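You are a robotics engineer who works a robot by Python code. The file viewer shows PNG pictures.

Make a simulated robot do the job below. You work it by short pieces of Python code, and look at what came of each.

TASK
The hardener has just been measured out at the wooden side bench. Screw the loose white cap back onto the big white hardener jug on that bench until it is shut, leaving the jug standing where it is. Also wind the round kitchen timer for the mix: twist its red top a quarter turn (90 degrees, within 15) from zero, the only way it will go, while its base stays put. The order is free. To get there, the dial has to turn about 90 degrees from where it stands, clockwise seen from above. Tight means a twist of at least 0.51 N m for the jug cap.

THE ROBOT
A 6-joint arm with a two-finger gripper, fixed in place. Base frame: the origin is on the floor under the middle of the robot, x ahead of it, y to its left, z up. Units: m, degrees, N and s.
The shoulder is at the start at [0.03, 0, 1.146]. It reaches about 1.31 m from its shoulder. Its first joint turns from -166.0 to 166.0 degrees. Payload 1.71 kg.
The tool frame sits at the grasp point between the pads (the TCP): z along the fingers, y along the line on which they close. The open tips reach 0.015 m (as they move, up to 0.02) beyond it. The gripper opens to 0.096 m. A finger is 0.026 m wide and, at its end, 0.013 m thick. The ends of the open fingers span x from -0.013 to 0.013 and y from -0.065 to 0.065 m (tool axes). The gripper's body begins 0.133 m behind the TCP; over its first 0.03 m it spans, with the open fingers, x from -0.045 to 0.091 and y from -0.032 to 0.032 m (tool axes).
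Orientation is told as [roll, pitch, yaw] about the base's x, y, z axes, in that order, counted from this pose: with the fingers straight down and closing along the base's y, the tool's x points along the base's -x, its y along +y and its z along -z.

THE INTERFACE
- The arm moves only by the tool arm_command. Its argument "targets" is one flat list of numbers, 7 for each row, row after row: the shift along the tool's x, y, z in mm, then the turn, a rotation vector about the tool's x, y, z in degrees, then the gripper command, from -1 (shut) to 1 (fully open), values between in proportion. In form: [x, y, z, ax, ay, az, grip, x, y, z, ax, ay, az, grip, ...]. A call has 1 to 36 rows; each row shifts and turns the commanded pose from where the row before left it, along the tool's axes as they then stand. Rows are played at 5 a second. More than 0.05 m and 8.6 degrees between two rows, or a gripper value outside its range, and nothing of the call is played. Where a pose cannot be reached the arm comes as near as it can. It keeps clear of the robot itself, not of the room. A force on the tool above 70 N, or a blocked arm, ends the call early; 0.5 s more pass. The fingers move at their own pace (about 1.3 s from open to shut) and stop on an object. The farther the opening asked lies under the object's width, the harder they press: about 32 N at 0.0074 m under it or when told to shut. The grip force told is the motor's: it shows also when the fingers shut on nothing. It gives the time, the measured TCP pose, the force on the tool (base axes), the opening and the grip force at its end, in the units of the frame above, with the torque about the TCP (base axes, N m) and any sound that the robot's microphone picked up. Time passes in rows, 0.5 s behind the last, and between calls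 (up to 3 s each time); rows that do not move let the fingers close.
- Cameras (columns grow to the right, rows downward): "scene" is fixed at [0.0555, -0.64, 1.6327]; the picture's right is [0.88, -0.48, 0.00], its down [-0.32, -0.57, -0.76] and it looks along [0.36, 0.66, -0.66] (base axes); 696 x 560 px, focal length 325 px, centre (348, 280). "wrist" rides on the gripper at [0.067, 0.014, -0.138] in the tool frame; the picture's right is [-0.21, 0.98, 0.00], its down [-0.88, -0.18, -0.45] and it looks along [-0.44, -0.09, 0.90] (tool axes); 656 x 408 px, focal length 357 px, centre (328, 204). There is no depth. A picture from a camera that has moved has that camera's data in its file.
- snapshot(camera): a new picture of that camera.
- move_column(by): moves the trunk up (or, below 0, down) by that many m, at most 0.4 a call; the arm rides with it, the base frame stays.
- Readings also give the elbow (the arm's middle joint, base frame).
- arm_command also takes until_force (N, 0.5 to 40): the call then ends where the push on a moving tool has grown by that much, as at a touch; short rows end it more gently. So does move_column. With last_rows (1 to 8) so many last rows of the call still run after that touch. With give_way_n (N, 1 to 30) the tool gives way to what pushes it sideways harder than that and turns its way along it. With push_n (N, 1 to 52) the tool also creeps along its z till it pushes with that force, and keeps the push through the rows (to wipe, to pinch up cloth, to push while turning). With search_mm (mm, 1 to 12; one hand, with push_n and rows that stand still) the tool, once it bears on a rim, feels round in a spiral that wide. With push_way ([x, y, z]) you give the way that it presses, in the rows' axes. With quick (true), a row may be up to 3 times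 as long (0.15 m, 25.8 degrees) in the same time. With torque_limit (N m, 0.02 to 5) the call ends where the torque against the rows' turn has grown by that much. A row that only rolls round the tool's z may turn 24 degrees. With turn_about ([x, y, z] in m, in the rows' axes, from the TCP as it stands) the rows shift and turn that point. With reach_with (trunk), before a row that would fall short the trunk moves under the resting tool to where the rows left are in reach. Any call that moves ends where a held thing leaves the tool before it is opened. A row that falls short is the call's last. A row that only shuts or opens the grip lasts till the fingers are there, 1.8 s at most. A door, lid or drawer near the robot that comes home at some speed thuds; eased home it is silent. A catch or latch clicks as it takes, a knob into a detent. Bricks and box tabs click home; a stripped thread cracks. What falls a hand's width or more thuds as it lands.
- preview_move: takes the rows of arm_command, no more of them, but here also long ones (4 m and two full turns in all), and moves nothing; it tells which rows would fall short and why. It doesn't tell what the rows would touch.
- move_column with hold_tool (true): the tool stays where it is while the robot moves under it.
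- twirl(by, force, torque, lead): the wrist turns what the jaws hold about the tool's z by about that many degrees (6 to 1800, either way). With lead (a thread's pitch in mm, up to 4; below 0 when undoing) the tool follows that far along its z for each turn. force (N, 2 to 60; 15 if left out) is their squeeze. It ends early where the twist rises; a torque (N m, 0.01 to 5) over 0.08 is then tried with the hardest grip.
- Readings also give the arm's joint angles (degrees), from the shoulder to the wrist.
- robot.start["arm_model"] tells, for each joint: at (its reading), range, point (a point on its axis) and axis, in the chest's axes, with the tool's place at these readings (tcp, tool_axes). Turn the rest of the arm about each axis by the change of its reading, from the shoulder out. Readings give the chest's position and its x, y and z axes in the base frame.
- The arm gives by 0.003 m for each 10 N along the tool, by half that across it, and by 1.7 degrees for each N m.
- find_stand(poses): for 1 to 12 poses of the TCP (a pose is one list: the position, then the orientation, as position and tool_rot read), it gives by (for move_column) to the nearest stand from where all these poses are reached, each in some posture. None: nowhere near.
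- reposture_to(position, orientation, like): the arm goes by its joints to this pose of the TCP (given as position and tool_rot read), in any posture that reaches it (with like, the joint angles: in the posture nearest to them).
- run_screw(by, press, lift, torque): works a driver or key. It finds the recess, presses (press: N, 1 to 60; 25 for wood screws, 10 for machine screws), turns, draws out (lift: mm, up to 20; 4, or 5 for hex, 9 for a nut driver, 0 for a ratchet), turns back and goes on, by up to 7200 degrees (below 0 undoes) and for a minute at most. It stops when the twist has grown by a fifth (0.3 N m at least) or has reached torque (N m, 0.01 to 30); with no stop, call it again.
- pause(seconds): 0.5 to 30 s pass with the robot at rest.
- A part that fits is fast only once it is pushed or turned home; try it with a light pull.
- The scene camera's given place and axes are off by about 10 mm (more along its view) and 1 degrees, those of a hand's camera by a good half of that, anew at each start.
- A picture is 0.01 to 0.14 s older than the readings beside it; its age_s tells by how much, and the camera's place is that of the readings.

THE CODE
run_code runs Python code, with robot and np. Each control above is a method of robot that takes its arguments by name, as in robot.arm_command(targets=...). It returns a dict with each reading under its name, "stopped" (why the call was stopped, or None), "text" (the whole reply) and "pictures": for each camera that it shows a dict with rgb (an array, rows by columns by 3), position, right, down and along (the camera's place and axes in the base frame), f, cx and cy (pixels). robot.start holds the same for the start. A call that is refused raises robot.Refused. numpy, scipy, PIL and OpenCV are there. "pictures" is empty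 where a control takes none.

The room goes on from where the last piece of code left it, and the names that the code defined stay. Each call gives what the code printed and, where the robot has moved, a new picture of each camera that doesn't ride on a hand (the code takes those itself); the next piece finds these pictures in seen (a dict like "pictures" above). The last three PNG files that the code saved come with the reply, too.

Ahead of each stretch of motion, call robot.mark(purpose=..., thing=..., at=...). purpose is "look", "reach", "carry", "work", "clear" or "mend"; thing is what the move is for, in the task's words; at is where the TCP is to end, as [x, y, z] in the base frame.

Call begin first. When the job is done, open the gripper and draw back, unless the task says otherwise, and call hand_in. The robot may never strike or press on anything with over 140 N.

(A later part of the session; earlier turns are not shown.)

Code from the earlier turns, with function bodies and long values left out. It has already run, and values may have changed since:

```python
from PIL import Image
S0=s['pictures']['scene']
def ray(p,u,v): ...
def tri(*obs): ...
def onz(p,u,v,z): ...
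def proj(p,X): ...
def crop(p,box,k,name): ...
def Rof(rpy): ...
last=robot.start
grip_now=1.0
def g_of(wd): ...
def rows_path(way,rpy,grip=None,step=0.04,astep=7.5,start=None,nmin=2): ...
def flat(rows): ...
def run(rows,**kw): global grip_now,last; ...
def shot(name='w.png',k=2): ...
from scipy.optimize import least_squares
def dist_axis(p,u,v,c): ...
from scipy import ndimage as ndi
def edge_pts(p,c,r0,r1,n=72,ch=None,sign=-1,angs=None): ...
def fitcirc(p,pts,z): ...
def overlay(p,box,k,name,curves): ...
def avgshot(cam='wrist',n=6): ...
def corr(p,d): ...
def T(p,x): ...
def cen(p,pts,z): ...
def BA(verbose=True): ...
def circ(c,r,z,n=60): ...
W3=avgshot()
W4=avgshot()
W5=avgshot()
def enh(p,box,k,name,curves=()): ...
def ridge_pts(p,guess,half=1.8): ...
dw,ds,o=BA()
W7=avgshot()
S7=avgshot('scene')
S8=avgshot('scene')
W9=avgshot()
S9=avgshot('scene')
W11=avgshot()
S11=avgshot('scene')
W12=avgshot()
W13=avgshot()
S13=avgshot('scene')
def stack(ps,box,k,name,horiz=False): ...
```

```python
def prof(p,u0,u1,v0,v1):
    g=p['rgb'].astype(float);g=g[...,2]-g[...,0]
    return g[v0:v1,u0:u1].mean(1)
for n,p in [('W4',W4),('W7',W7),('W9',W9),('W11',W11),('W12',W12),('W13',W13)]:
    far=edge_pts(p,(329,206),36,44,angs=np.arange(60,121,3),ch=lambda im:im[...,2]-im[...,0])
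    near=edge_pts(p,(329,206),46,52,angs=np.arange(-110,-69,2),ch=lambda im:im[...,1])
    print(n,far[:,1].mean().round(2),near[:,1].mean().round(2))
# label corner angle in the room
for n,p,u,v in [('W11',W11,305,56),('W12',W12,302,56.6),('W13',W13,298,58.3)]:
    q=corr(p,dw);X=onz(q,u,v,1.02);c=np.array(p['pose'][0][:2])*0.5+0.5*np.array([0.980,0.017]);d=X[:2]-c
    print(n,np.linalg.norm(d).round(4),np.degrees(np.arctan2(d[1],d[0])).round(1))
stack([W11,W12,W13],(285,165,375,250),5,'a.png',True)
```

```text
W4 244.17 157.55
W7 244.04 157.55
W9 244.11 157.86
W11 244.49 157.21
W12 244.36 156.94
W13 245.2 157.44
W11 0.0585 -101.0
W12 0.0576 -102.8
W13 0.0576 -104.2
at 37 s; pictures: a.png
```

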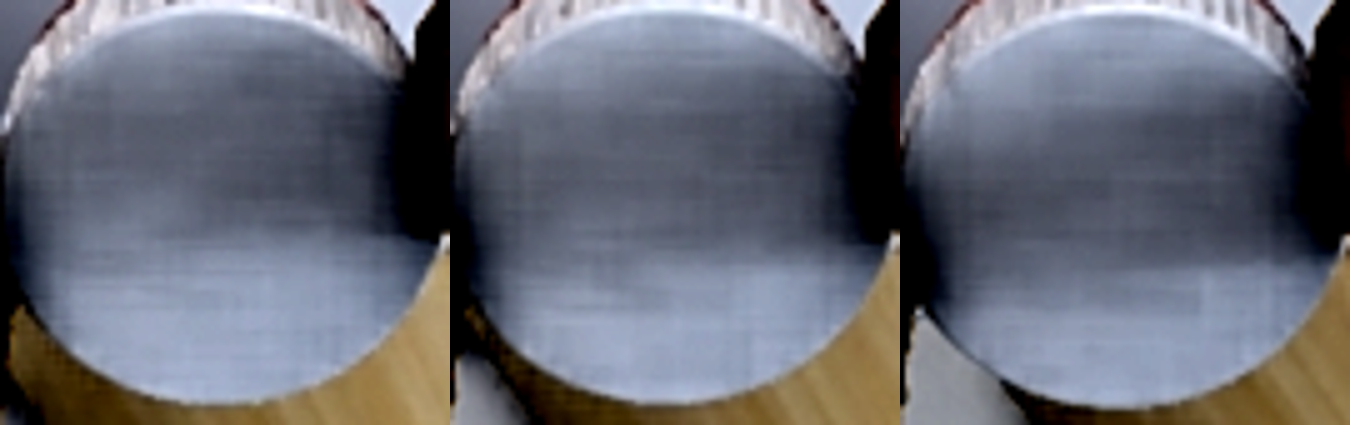

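```python
def brief(r): print(r['time_s'],r['position'],r['tool_rot'],'F',r['wrist_force'],'M',r['moment'],r['gripper_width'],r['finger_force'],r['stopped'],[l for l in r['text'].split('\n') if 'sound' in l or 'hear' in l])
def runq(rows,**kw):
    global last,grip_now
    r=robot.arm_command(targets=flat(rows),**kw);last=r;grip_now=rows[-1][6];brief(r);return r
def capstate(p):
    far=edge_pts(p,(329,206),36,46,angs=np.arange(60,121,3),ch=lambda im:im[...,2]-im[...,0])
    return far[:,1].mean().round(2)
r=runq([[0,0.6,0,0,0,0.5,-1],[0,0,0,0,0,0.5,-1]],torque_limit=0.45)
W14=avgshot();print(capstate(W14))
stack([W12,W13,W14],(275,40,385,72),10,'b.png')
```

```text
37.9 [0.9767, 0.0183, 1.1513] [0.6, 0.1, 67.4] F [-2.0, -0.3, 20.9] M [0.08, 0.08, 0.41] 0.0407 30.2 None []
245.47
at 38 s; pictures: scene, b.png
```

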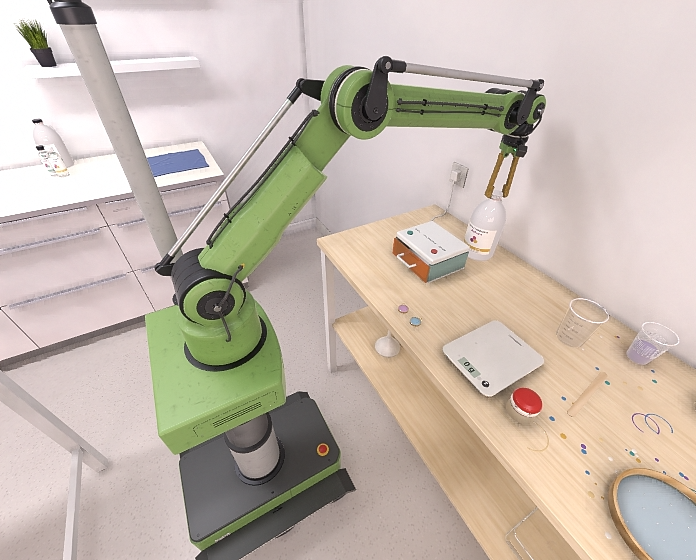

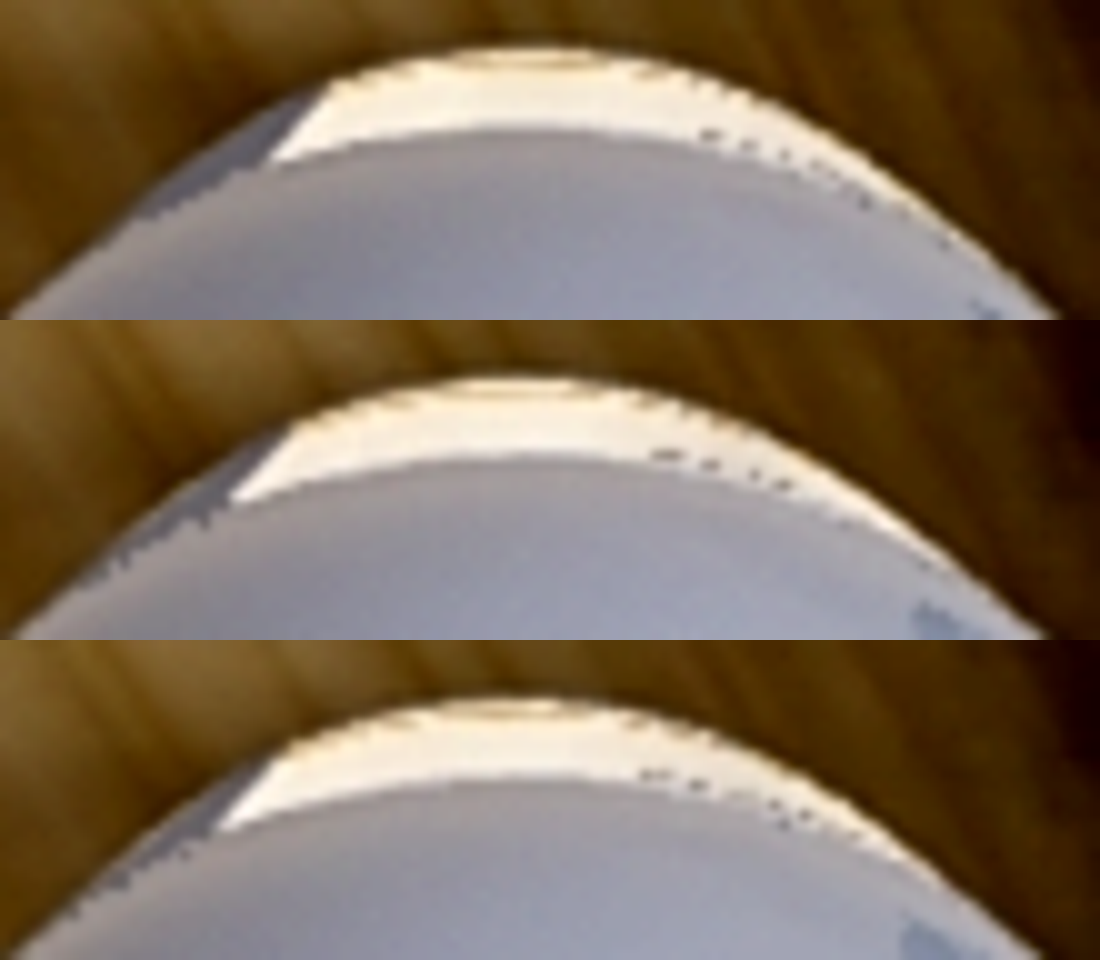

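```python
for i in range(2):
    r=robot.pause(seconds=0.5);brief(r);print(r.get('mean force'))
last=r
W15=avgshot();print(capstate(W15))
S15=avgshot('scene')
def label_edge(p):
    g=p['rgb'].astype(float)[...,0];out=[]
    q=corr(p,dw);c=np.array(p['pose'][0][:2])*0.4+0.6*np.array([0.980,0.017])
    for z in (0.975,0.985,0.995,1.005):
        a=np.radians(np.arange(-125,-85,0.05));X=np.c_[c[0]+0.058*np.cos(a),c[1]+0.058*np.sin(a),np.full(len(a),z)];uv=proj(q,X)
        val=ndi.gaussian_filter1d(ndi.map_coordinates(g,[uv[:,1]-0.5,uv[:,0]-0.5],order=3),12);out.append(np.degrees(a[np.argmin(np.gradient(val))]))
    return np.round(out,1)
for n,p in [('11',W11),('12',W12),('13',W13),('14',W14),('15',W15)]: print(n,p['pose'],label_edge(p))
def logo(p):
    a=p['rgb'][234:246,468:481].astype(float);wgt=np.clip(np.median(a[...,2])-a[...,2]-25,0,None);v,u=np.mgrid[234:246,468:481]
    return round((wgt*u).sum()/wgt.sum(),2),round((wgt*v).sum()/wgt.sum(),2)
for n,p in [('0',S0),('7',S7),('8',S8),('9',S9),('11',S11),('13',S13),('15',S15)]: print(n,logo(p))
```

```text
38.4 [0.9766, 0.0183, 1.1513] [0.6, 0.0, 67.3] F [-3.0, 0.0, 22.0] M [0.03, 0.09, 0.41] 0.0404 29.2 None []
[-2.16, -0.05, 21.1]
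38.9 [0.9766, 0.0183, 1.1513] [0.6, 0.0, 67.3] F [-2.2, 0.0, 20.8] M [0.02, 0.03, 0.37] 0.0404 29.7 None []
[-2.35, 0.39, 21.03]
245.62
11 ([0.9778, 0.0169, 1.1522], [0.4, 0.0, 77.3]) [-100.7 -100.8 -100.7 -100.5]
12 ([0.976, 0.0169, 1.1528], [0.2, -0.2, 73.0]) [-103.1 -103.  -103.2 -102.9]
13 ([0.9767, 0.0184, 1.1514], [0.5, 0.1, 68.4]) [-105.5 -105.4 -105.3 -105.2]
14 ([0.9767, 0.0183, 1.1513], [0.6, 0.1, 67.4]) [-104.5 -104.4 -104.7 -104.6]
15 ([0.9766, 0.0183, 1.1513], [0.6, 0.0, 67.3]) [-104.2 -104.5 -104.  -104.6]
0 (np.float64(473.73), np.float64(240.17))
7 (np.float64(473.9), np.float64(240.13))
8 (np.float64(473.76), np.float64(240.04))
9 (np.float64(473.87), np.float64(240.16))
11 (np.float64(474.22), np.float64(240.15))
13 (np.float64(473.18), np.float64(239.67))
15 (np.float64(472.95), np.float64(239.67))
at 39 s; pictures: scene
```

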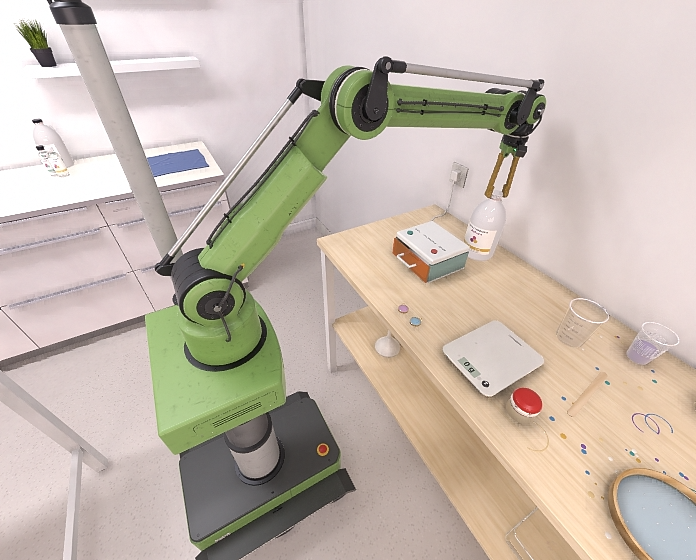

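```python
def tool_ray(p,u,v):
    o,d=ray(corr(p,dw),u,v);R=Rof(p['pose'][1]);return R.T@(o-np.array(p['pose'][0])),R.T@d
def on_toolx(p,u,v,x):
    o,d=tool_ray(p,u,v);return (o+d*(x-o[0])/d[0]).round(4)
for n,(u,v) in dict(Rtop=(880,525),Rlow=(866,392),Ltop=(358,625),Llow=(375,482)).items():
    print(n,on_toolx(W4,200+u/5,100+v/5,0.0089))
stack([W3],(215,175,295,280),12,'a.png')
stack([S8,S9],(478,165,518,210),16,'b.png',True)
q=corr(W5,dw)
inner=np.array([(552,540),(560,620),(610,715),(700,785),(810,820)])/10+(155,90)
for z in (1.124,1.121,1.118,1.115):
    Q=np.array([onz(q,u,v,z)[:2] for u,v in inner]);print('neck end',z,np.linalg.norm(Q-(0.9808,0.0166),axis=1).round(4))
outer=np.array([(470,500),(560,385),(730,333),(900,385),(1020,530),(1058,660),(1020,800)])/10+(155,90)
for z in (1.129,1.127,1.125):
    Q=np.array([onz(q,u,v,z)[:2] for u,v in outer]);print('ring',z,np.linalg.norm(Q-(0.9808,0.0166),axis=1).round(4))
```

```text
Rtop [ 0.0089  0.0219 -0.0126]
Rlow [0.0089 0.0237 0.0138]
Ltop [ 0.0089 -0.0207 -0.0133]
Llow [ 0.0089 -0.0232  0.0148]
neck end 1.124 [0.016  0.0151 0.0143 0.0138 0.0147]
neck end 1.121 [0.0166 0.0161 0.0157 0.0153 0.0158]
neck end 1.118 [0.0174 0.0173 0.0171 0.0167 0.017 ]
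neck end 1.115 [0.0182 0.0184 0.0185 0.0182 0.0182]
ring 1.129 [0.0209 0.0211 0.0215 0.0215 0.0204 0.0205 0.0203]
ring 1.127 [0.0212 0.0211 0.021  0.0208 0.0198 0.0201 0.0204]
ring 1.125 [0.0217 0.021  0.0206 0.0201 0.0192 0.0198 0.0205]
at 39 s; pictures: a.png, b.png
```

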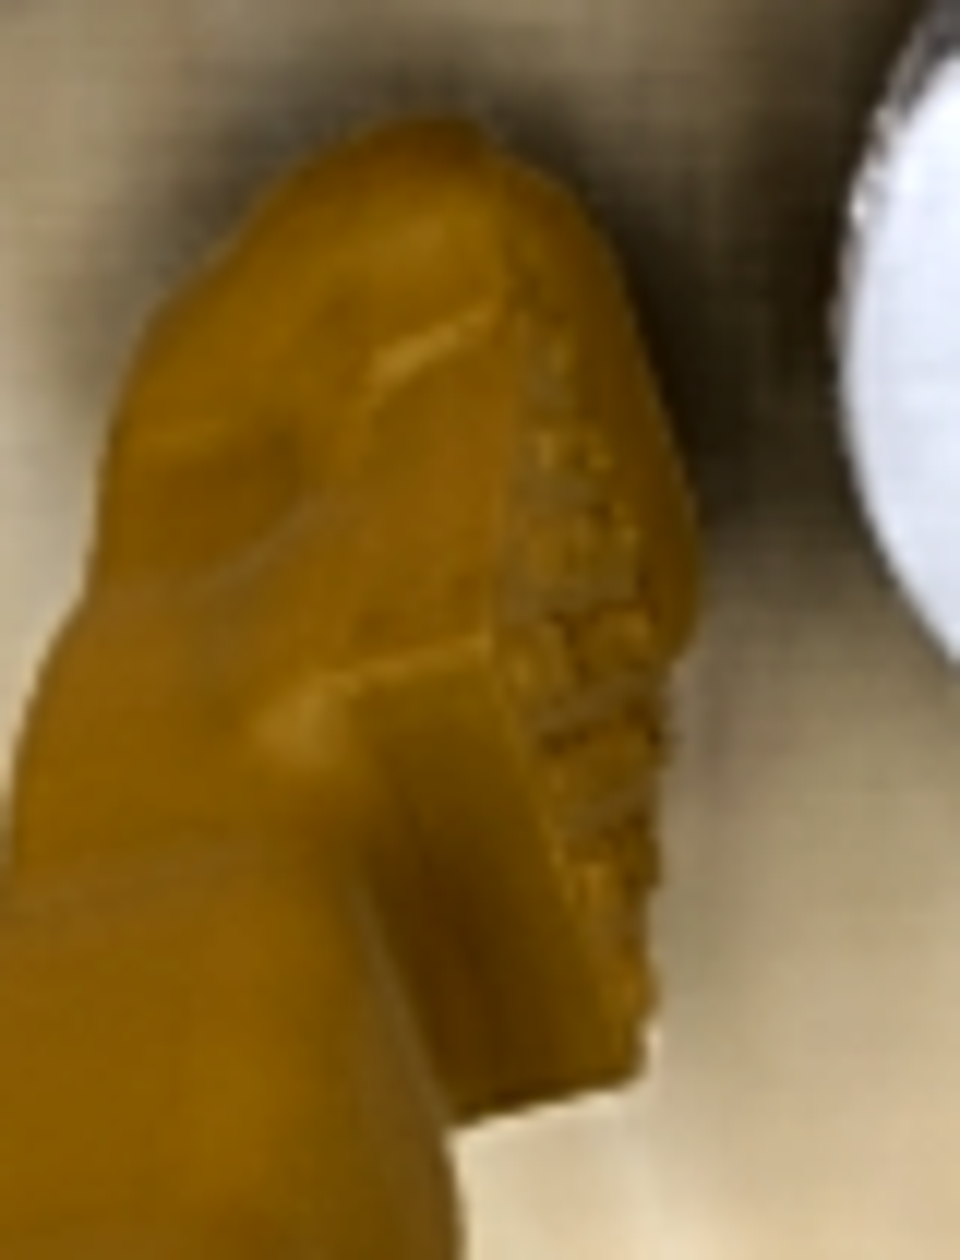

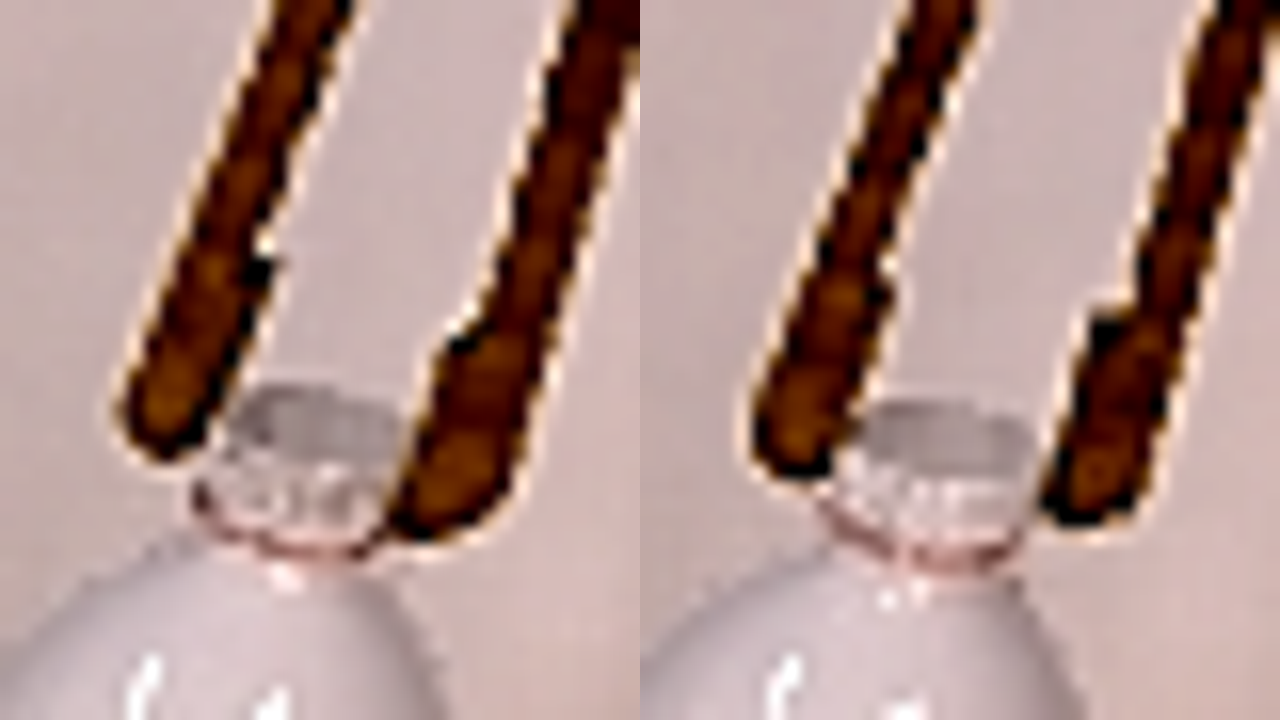

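```python
log=[]
for i in range(5):
    r=runq([[0,0,0,0,0,1.0,-1]])
    p=avgshot(n=4);log.append((r,p));print('   cap',capstate(p),'jug',label_edge(p),logo(avgshot('scene',4)))
    if r['moment'][2]>0.6: break
```

```text
39.3 [0.9766, 0.0183, 1.1512] [0.7, 0.0, 66.6] F [-2.3, -0.3, 22.3] M [0.04, 0.07, 0.48] 0.0404 30.0 None []
   cap 245.8 jug [-103.2 -103.3 -103.7 -104.7] (np.float64(472.96), np.float64(239.66))
39.7 [0.9767, 0.0184, 1.1512] [0.5, 0.1, 65.6] F [-1.6, 0.2, 18.8] M [0.05, 0.18, 0.5] 0.0404 30.1 None []
   cap 245.83 jug [-102.4 -102.1 -103.1 -104.3] (np.float64(472.73), np.float64(239.69))
40.2 [0.9768, 0.0185, 1.1511] [0.7, 0.1, 64.6] F [-0.4, -0.5, 19.4] M [0.04, 0.06, 0.49] 0.0404 29.4 None []
   cap 245.86 jug [-105.1 -105.1 -104.7 -105.7] (np.float64(472.65), np.float64(239.61))
40.7 [0.9771, 0.0186, 1.1511] [0.8, 0.0, 63.7] F [-1.3, 1.3, 17.9] M [0.03, 0.02, 0.45] 0.0404 29.4 None []
   cap 245.81 jug [-109.7 -110.  -109.8 -109.5] (np.float64(472.58), np.float64(239.44))
41.2 [0.9772, 0.0186, 1.1511] [0.6, 0.2, 62.7] F [0.5, -1.7, 20.5] M [0.01, 0.02, 0.55] 0.0404 29.6 None []
   cap 245.89 jug [-107.7 -107.4 -107.2 -107.5] (np.float64(472.48), np.float64(239.45))
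at 41 s; pictures: scene
```

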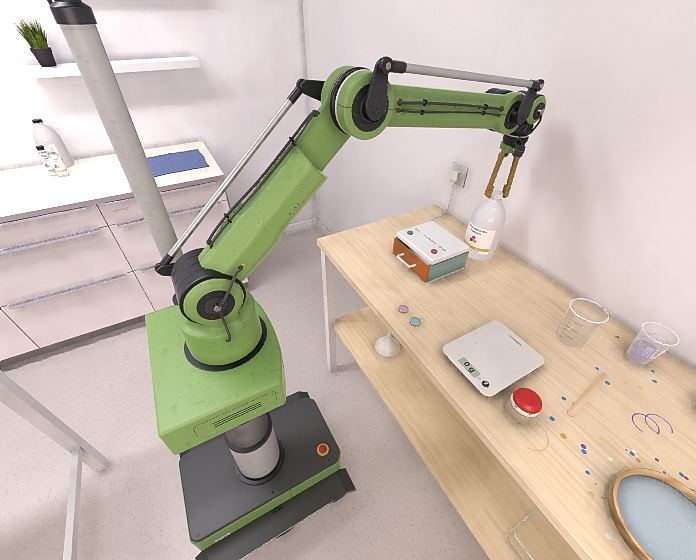

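```python
stack([W15]+[p for r,p in log],(275,42,385,66),9,'b.png')
S16=avgshot('scene')
stack([S0,S11,S15,S16],(458,195,512,265),6,'c.png',True)
```

```text
at 41 s; pictures: b.png, c.png
```

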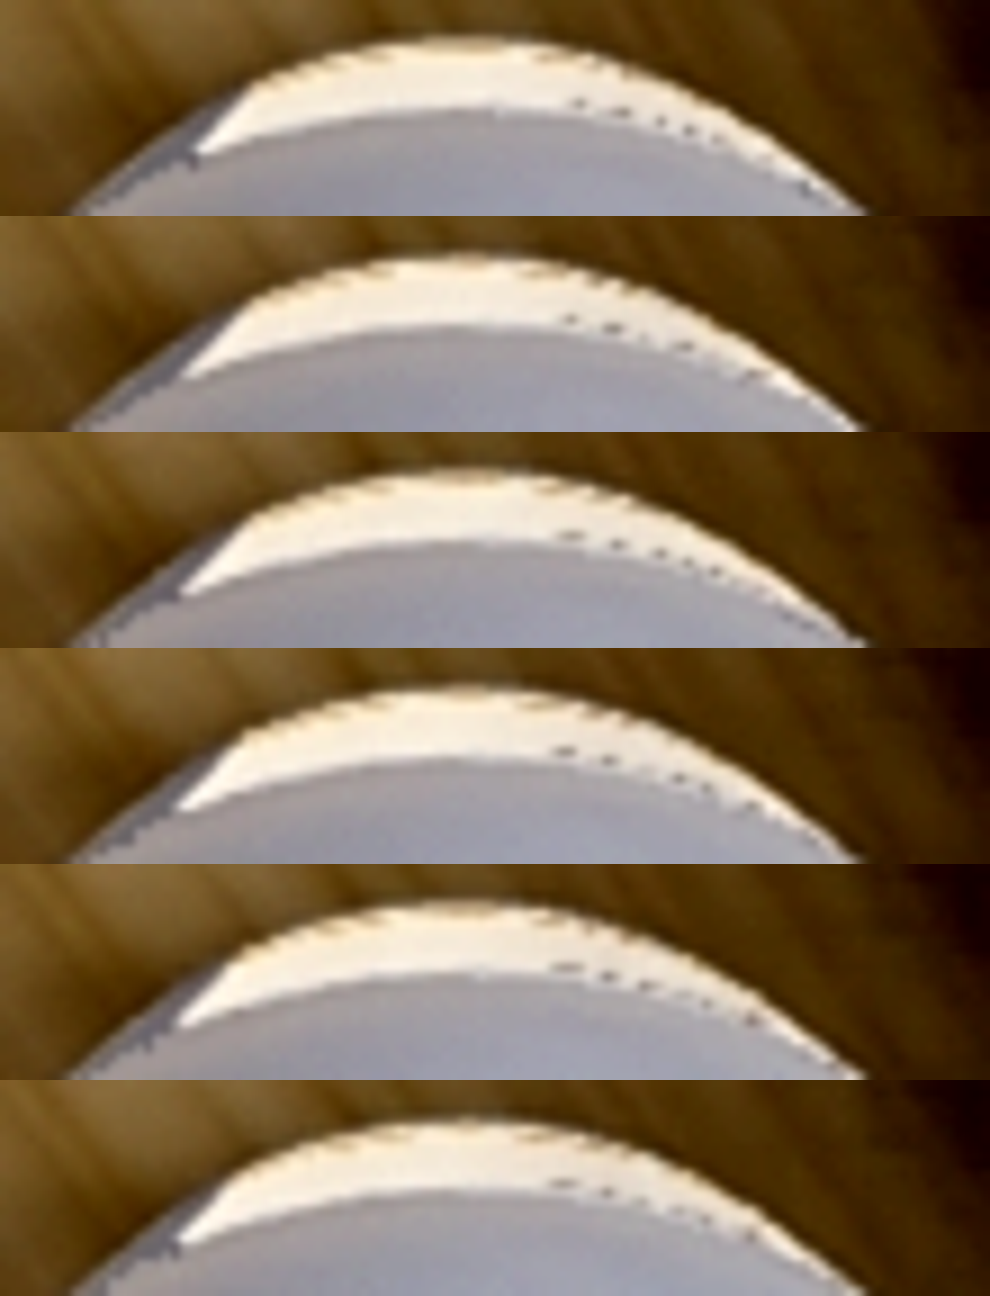

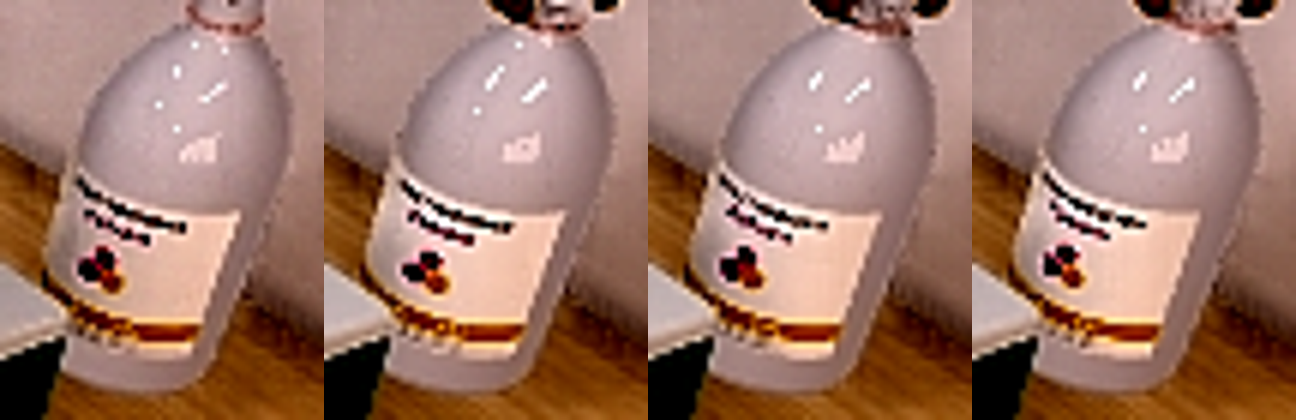

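```python
r=runq([[0,0,0,0,0,0,-1]]*3+[[0,0,0,0,0,1.0,-1]]*4,push_n=33,torque_limit=0.35)
p=avgshot(n=4);log.append((r,p));print('   cap',capstate(p),'jug',label_edge(p),logo(avgshot('scene',4)))
r=robot.pause(seconds=0.5);brief(r)
stack([log[-2][1],p],(275,42,385,66),9,'b.png')
stack([log[-2][1],p],(270,145,390,255),5,'a.png',True)
```

```text
42.9 [0.9777, 0.0177, 1.1497] [0.2, 0.0, 59.0] F [1.1, 0.2, 30.8] M [0.04, -0.02, 0.59] 0.0404 29.7 None []
   cap 246.16 jug [-108.7 -107.5 -108.3 -107. ] (np.float64(472.28), np.float64(239.5))
43.4 [0.9777, 0.0177, 1.1497] [0.2, 0.0, 58.9] F [1.4, 0.3, 32.0] M [0.06, -0.04, 0.59] 0.0404 29.4 None []
at 43 s; pictures: scene, b.png, a.png
```

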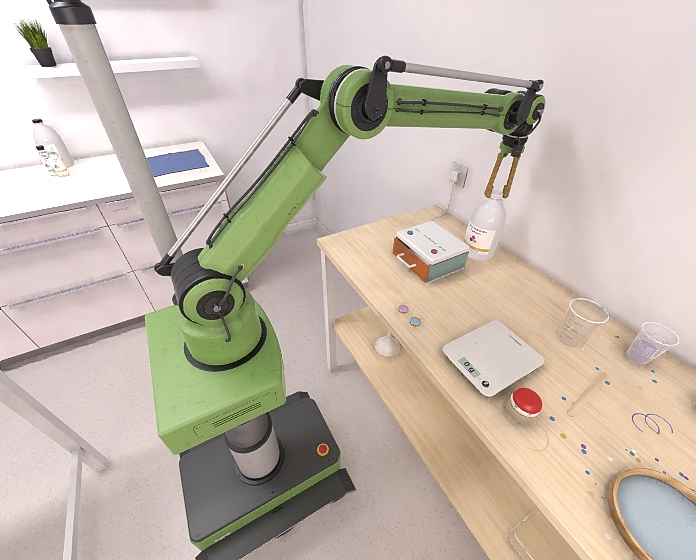

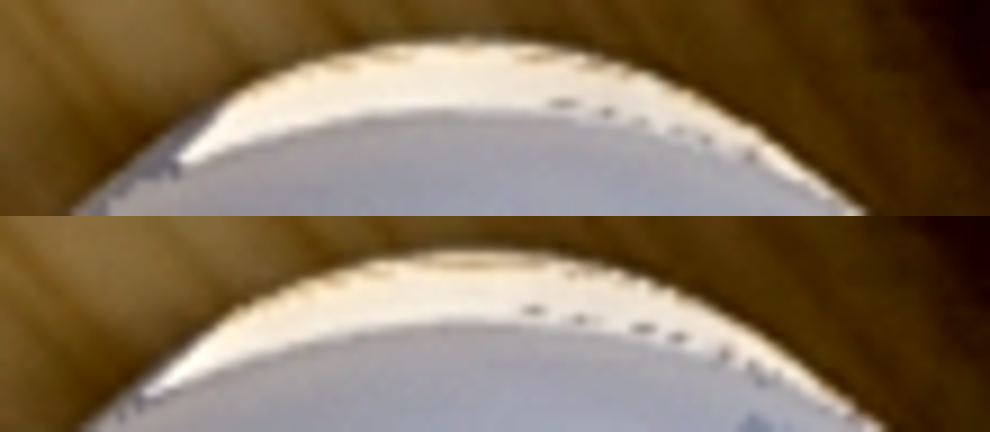

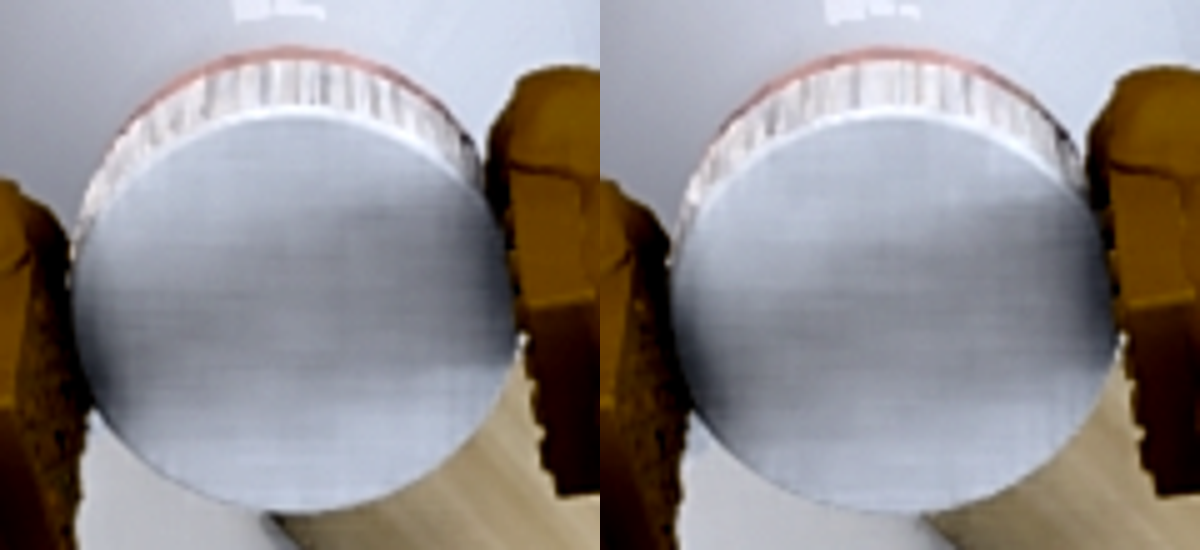

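```python
r=runq([[0,0,0.3,0,0,1.0,-1]]*3,torque_limit=0.25)
p=avgshot(n=4);log.append((r,p));print('   cap',capstate(p),'jug',label_edge(p),logo(avgshot('scene',4)))
stack([log[-2][1],p],(275,42,385,66),9,'b.png')
```

```text
44.3 [0.9774, 0.0176, 1.1492] [0.4, 0.0, 56.0] F [1.0, -0.5, 34.3] M [0.08, 0.01, 0.64] 0.04 29.4 None []
   cap 246.62 jug [-103.3 -104.7 -106.1 -111.6] (np.float64(472.11), np.float64(239.5))
at 44 s; pictures: scene, b.png
```

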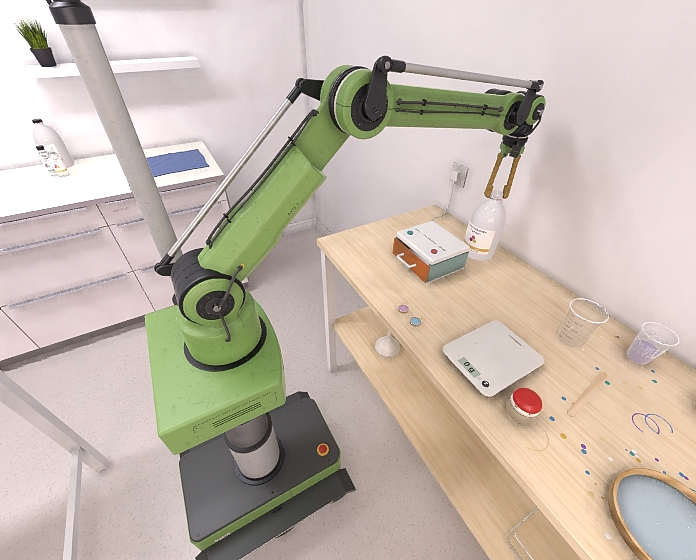

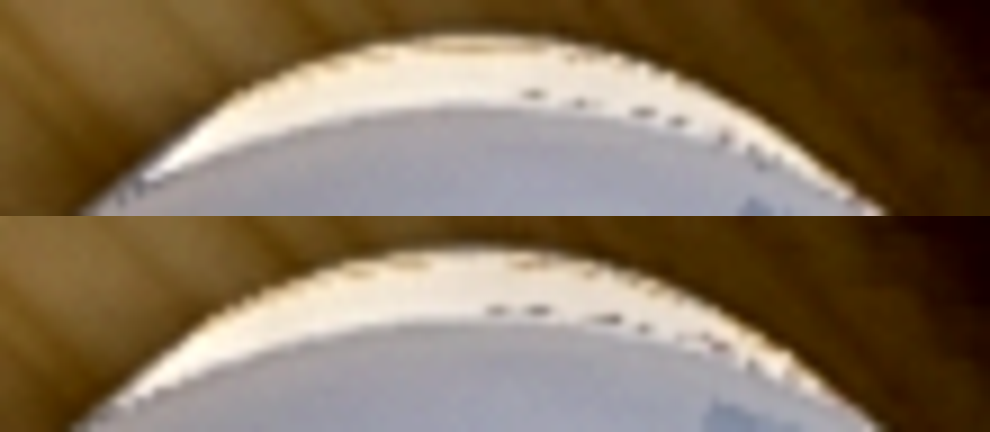

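```python
robot.mark(purpose='clear',thing='white cap on the hardener jug',at=[0.972,0.011,1.195])
g=g_of(0.066)
rows=[[0,0,-3,0,0,-1.0,-1],[0,0,-4,0,0,0,-1],[0,0,-3,0,0,0,-1],[0,0,0,0,0,0,g],[0,0,-10,0,0,0,g],[2,0,-20,0,0,0,g],[5,1,-15,0,0,0,g]]
r=run(rows)
W17=avgshot();crop(W17,(0,0,656,408),2,'w.png')
S17=avgshot('scene');stack([S0,S17],(458,175,520,265),10,'c.png',True)
```

```text
time_s: 46.8
position: [0.9739, 0.0131, 1.1913]
tool_rot: [0.3, 0.0, 55.7]
wrist_force: [0.0, -0.2, 0.5]
moment: [-0.04, 0.02, 0.01]
gripper_width: 0.0661
finger_force: 0.1
joint angles: [-0.7, 46.6, 0.0, 93.7, 0.1, 89.4, -55.0]
elbow: [0.3936, 0.0036, 1.49]
joints allow a turn about the tool's z of: [220.0, -110.0]
trunk travel left (down, up): [-0.313, 0.077]
chest position: [0.018, -0.0005, 1.1458]
chest axes: [[0.9999, 0.0, -0.016], [0.0, 1.0, -0.0001], [0.016, 0.0001, 0.9999]]
at 47 s; pictures: scene, w.png, c.png
```

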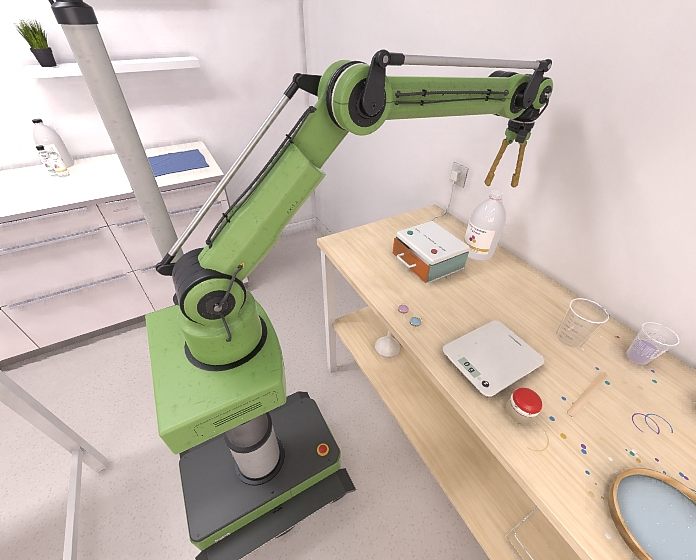

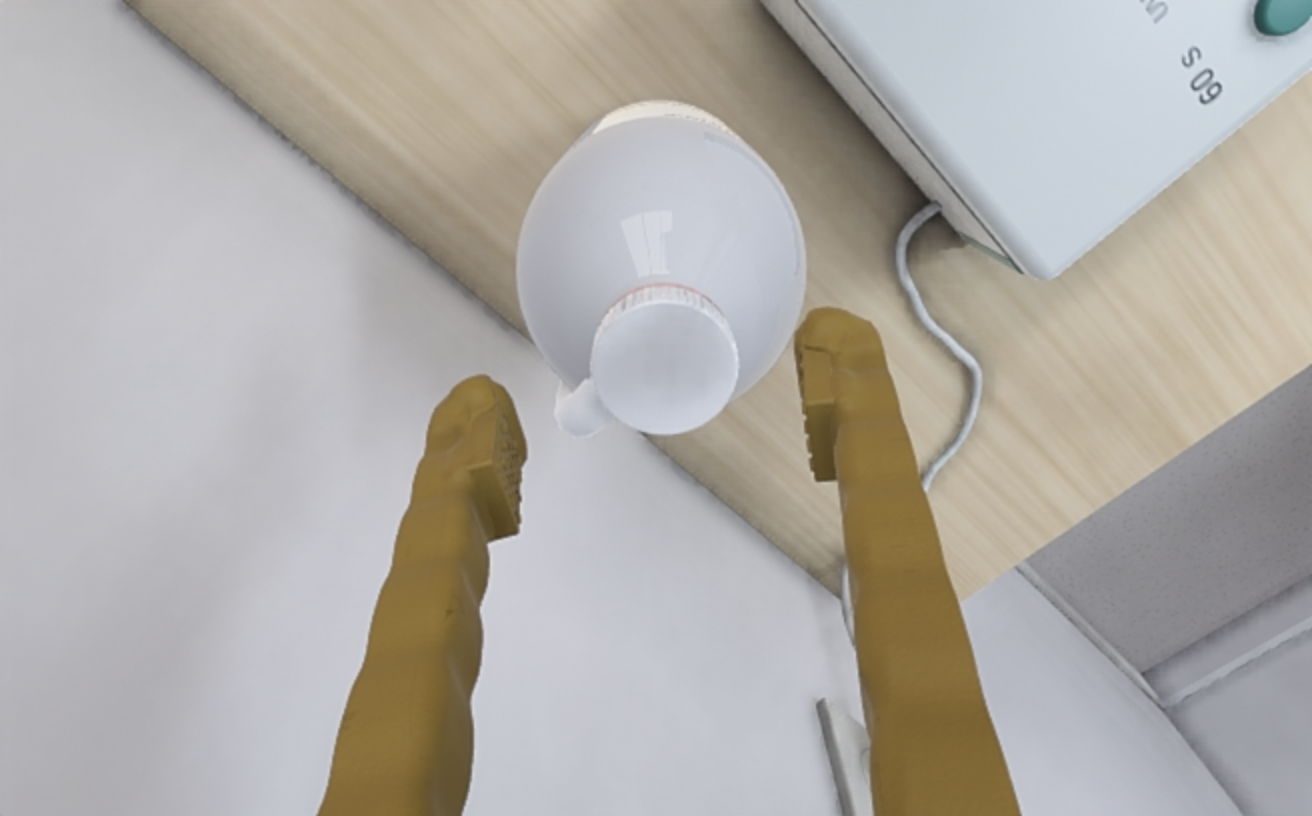

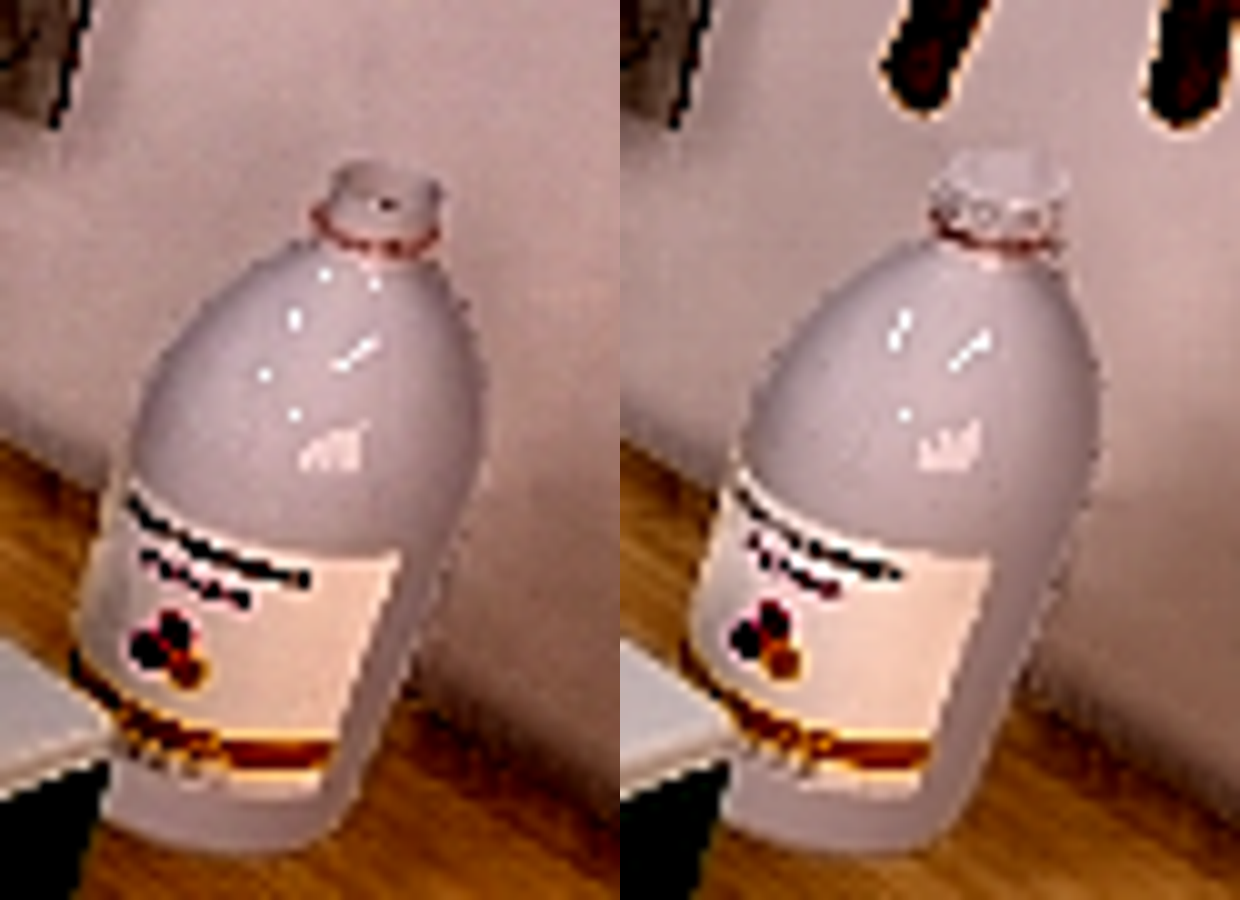

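```python
Sc=corr(S0,ds)
red=edge_pts(S17,(527.6,400.8),9,19,ch=lambda im:im[...,0]-im[...,1])
for z in (0.935,0.94,0.945,0.95,0.955): print(z,fitcirc(Sc,red,z))
c=fitcirc(Sc,red,0.946)[0]
overlay(S17,(495,375,555,435),16,'a.png',[(proj(Sc,circ(c,c[2],0.946)),'blue'),(proj(Sc,circ(c,c[2]+0.001,0.93)),'green'),(proj(Sc,circ(c,c[2]+0.001,0.90)),'black')])
```

```text
0.935 (array([ 0.6027, -0.4905,  0.0319]), 0.0007)
0.94 (array([ 0.5987, -0.4915,  0.0316]), 0.0007)
0.945 (array([ 0.5948, -0.4925,  0.0314]), 0.00069)
0.95 (array([ 0.5909, -0.4935,  0.0312]), 0.00069)
0.955 (array([ 0.5869, -0.4946,  0.031 ]), 0.00068)
at 47 s; pictures: a.png
```

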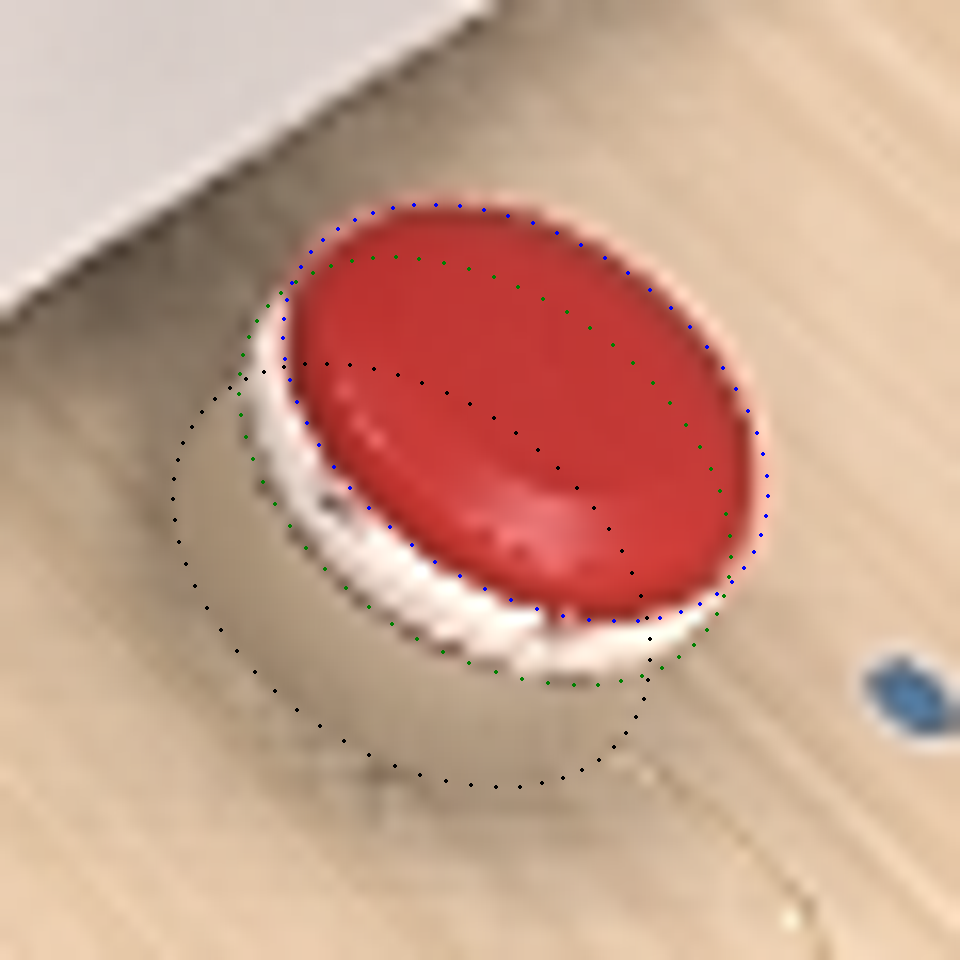

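```python
robot.mark(purpose='reach',thing='kitchen timer',at=[0.594,-0.493,0.953])
rows=rows_path([(0.85,-0.15,1.23),(0.6,-0.485,1.14),(0.593,-0.493,1.02)],(0,0,45),grip=g_of(0.092),step=0.048)
print(robot.preview_move(targets=flat(rows))['text'])
r=run(rows)
T1=avgshot();crop(T1,(0,0,656,408),2,'w.png');crop(T1,(265,90,405,230),8,'a.png')
```

```text
every row is in reach
time_s: 51.5
position: [0.5928, -0.495, 1.0211]
tool_rot: [0.1, 0.1, 45.4]
wrist_force: [-0.2, 0.9, -0.2]
moment: [0.0, 0.0, 0.0]
gripper_width: 0.0899
finger_force: 0.1
joint angles: [42.3, 32.8, 0.0, 127.8, 0.5, 89.5, -87.6]
elbow: [0.2292, -0.1825, 1.5647]
joints allow a turn about the tool's z of: [250.0, -80.0]
trunk travel left (down, up): [-0.313, 0.077]
chest position: [0.0177, -0.0007, 1.1458]
chest axes: [[0.9999, 0.0, -0.0157], [0.0, 1.0, 0.0001], [0.0157, -0.0001, 0.9999]]
at 51 s; pictures: scene, w.png, a.png
```

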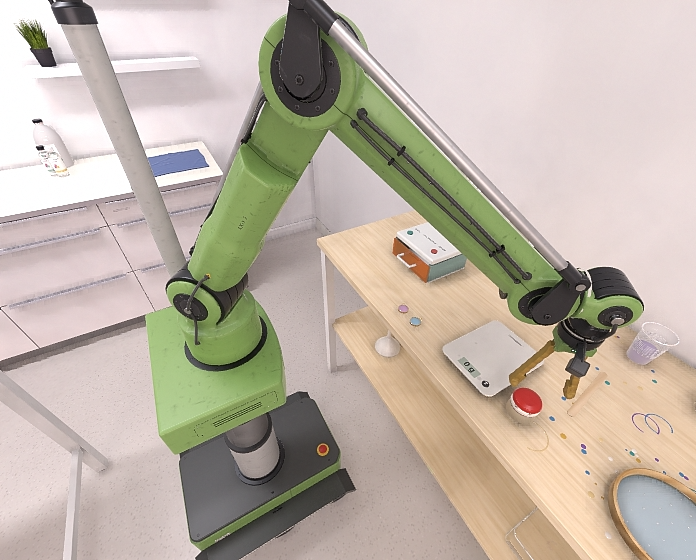

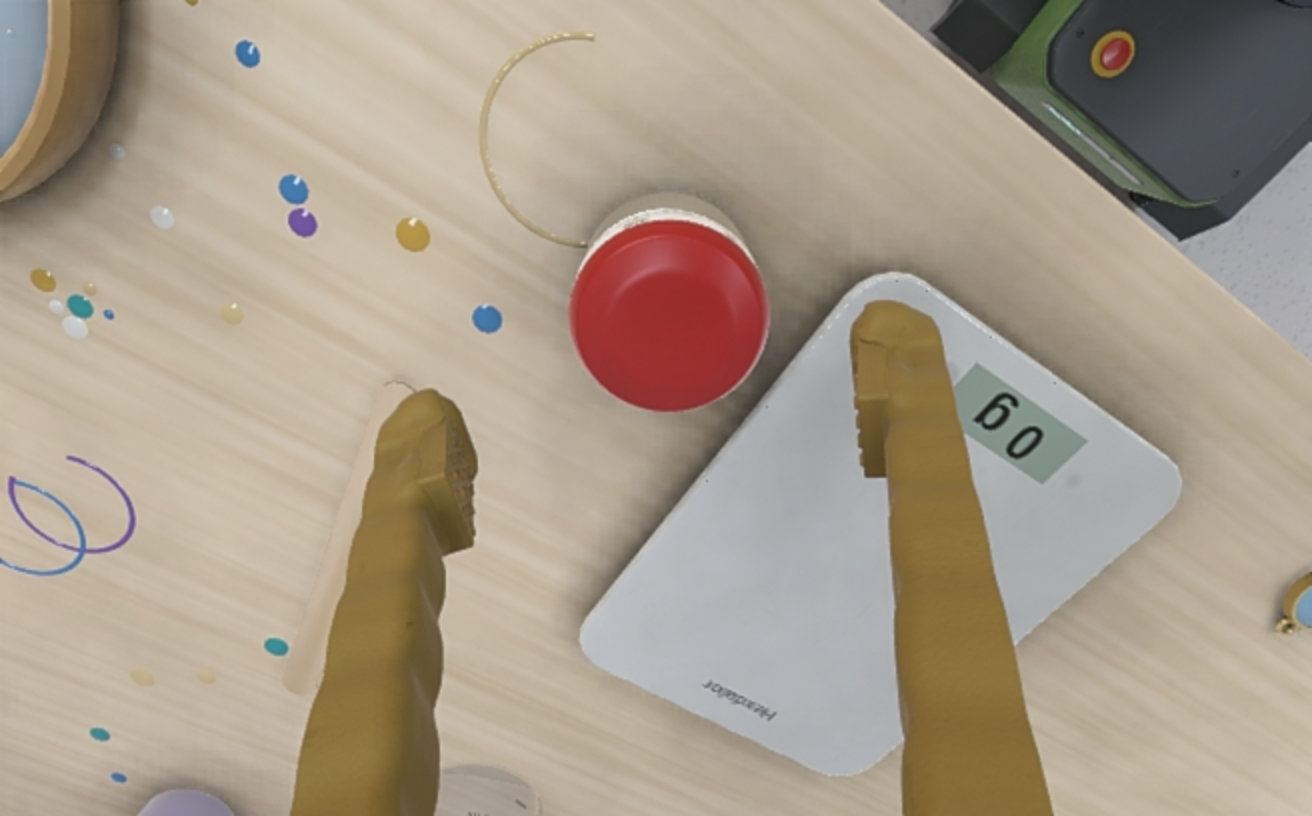

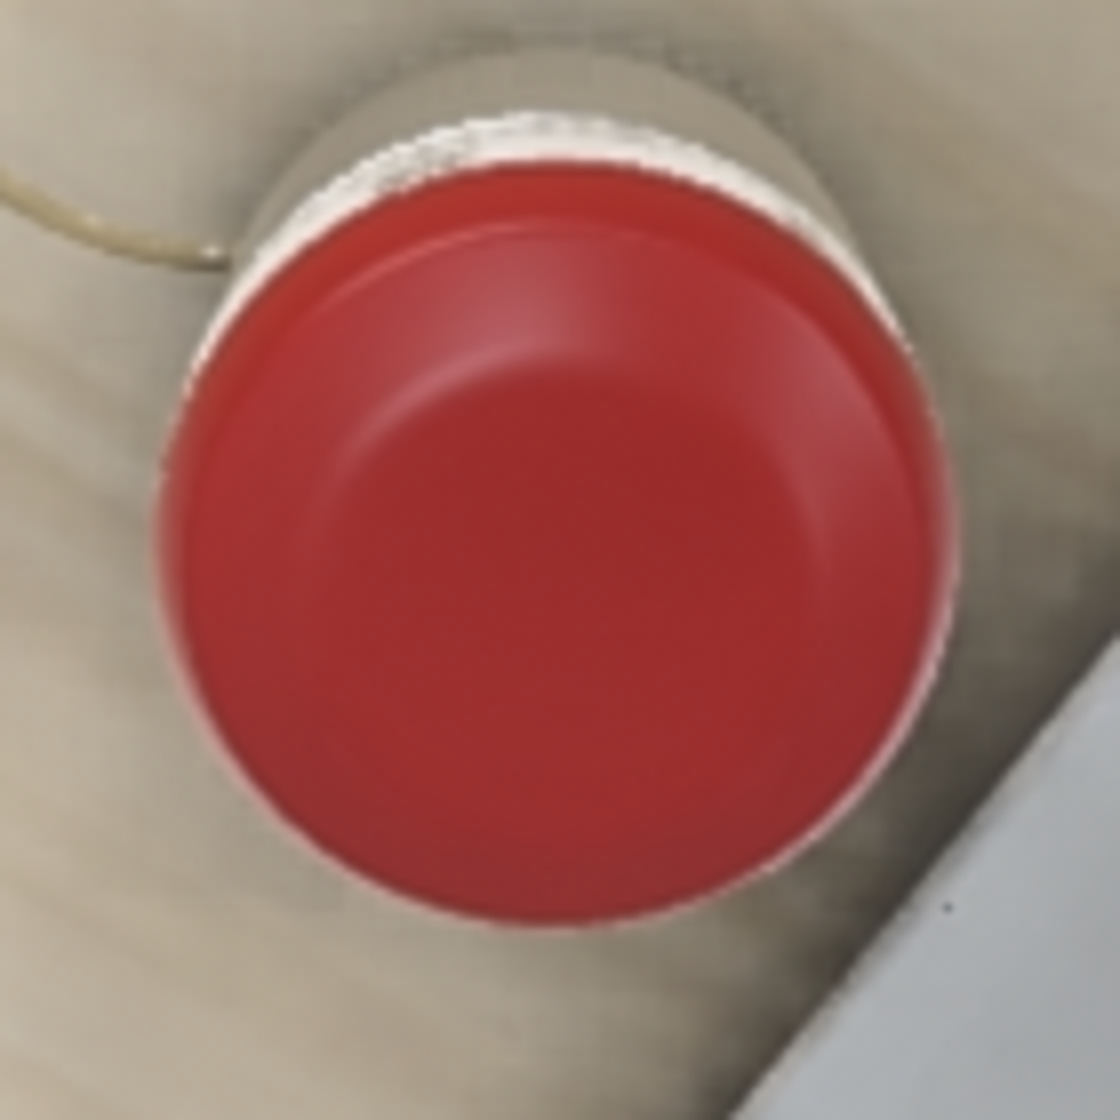

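```python
q=corr(T1,dw)
def P8(l): return np.array(l)/8+(265,90)
base=P8([(300,165),(370,100),(460,57),(560,43),(660,60),(750,112),(810,175)])
bandlo=P8([(290,220),(350,165),(450,122),(550,110),(650,125),(760,175),(830,235)])
bandhi=edge_pts(T1,(334.8,157.5),42,54,angs=np.arange(-150,-29,5),ch=lambda im:im[...,0]-im[...,1])
far=edge_pts(T1,(334.8,157.5),44,54,angs=np.arange(45,136,5),ch=lambda im:im[...,0]-im[...,1])
side=P8([(152,540),(959,560)])
def res(x):
    c=x[:2];r=x[2];out=[]
    for pts,z,wt in [(base,0.9,1),(bandlo,x[3],1),(bandhi,x[4],1),(far,x[5],1)]:
        out+=[wt*(np.linalg.norm(onz(q,u,v,z)[:2]-c)-r) for u,v in pts]
    out+=[3*(np.linalg.norm(onz(q,u,v,x[5])[:2]-c)-r) for u,v in side]
    return np.array(out)
f=least_squares(res,[0.593,-0.493,0.032,0.93,0.943,0.95]);print(f.x.round(4),f.fun.std())
for z in (0.94,0.945,0.95,0.955): print(z,fitcirc(q,np.r_[far,side],z),fitcirc(q,bandhi,z))
print('blue drop',onz(q,243.5,159.3,0.901),onz(Sc,552,418.5,0.901),'gold',onz(q,206.5,117,0.901),onz(Sc,563.1,435.9,0.901))
print('bloop',onz(q,642.5,313,0.902))
x=f.x
overlay(T1,(265,85,405,225),8,'a.png',[(proj(q,circ(x,x[2],z)),col) for z,col in [(0.9,'black'),(x[3],'green'),(x[4],'blue'),(x[5],'yellow')]])
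overlay(S17,(495,375,555,435),16,'b.png',[(proj(Sc,circ(x,x[2],z)),col) for z,col in [(0.9,'black'),(x[3],'green'),(x[4],'blue'),(x[5],'yellow')]])
```

```text
[ 0.5902 -0.4917  0.0312  0.9296  0.9483  0.948 ] 0.00021385346731738036
0.94 (array([ 0.5924, -0.4899,  0.0324]), 0.0002) (array([ 0.5921, -0.4903,  0.0319]), 5e-05)
0.945 (array([ 0.591 , -0.491 ,  0.0317]), 0.00019) (array([ 0.5906, -0.4913,  0.0312]), 5e-05)
0.95 (array([ 0.5896, -0.492 ,  0.0309]), 0.00019) (array([ 0.5892, -0.4924,  0.0305]), 5e-05)
0.955 (array([ 0.5881, -0.4931,  0.0302]), 0.00019) (array([ 0.5878, -0.4934,  0.0297]), 5e-05)
blue drop [ 0.64085792 -0.54027053  0.901     ] [ 0.64061625 -0.54061097  0.901     ] gold [ 0.62691836 -0.57738713  0.901     ] [ 0.62674541 -0.57783889  0.901     ]
bloop [ 0.56880724 -0.15429511  0.902     ]
at 51 s; pictures: a.png, b.png
```

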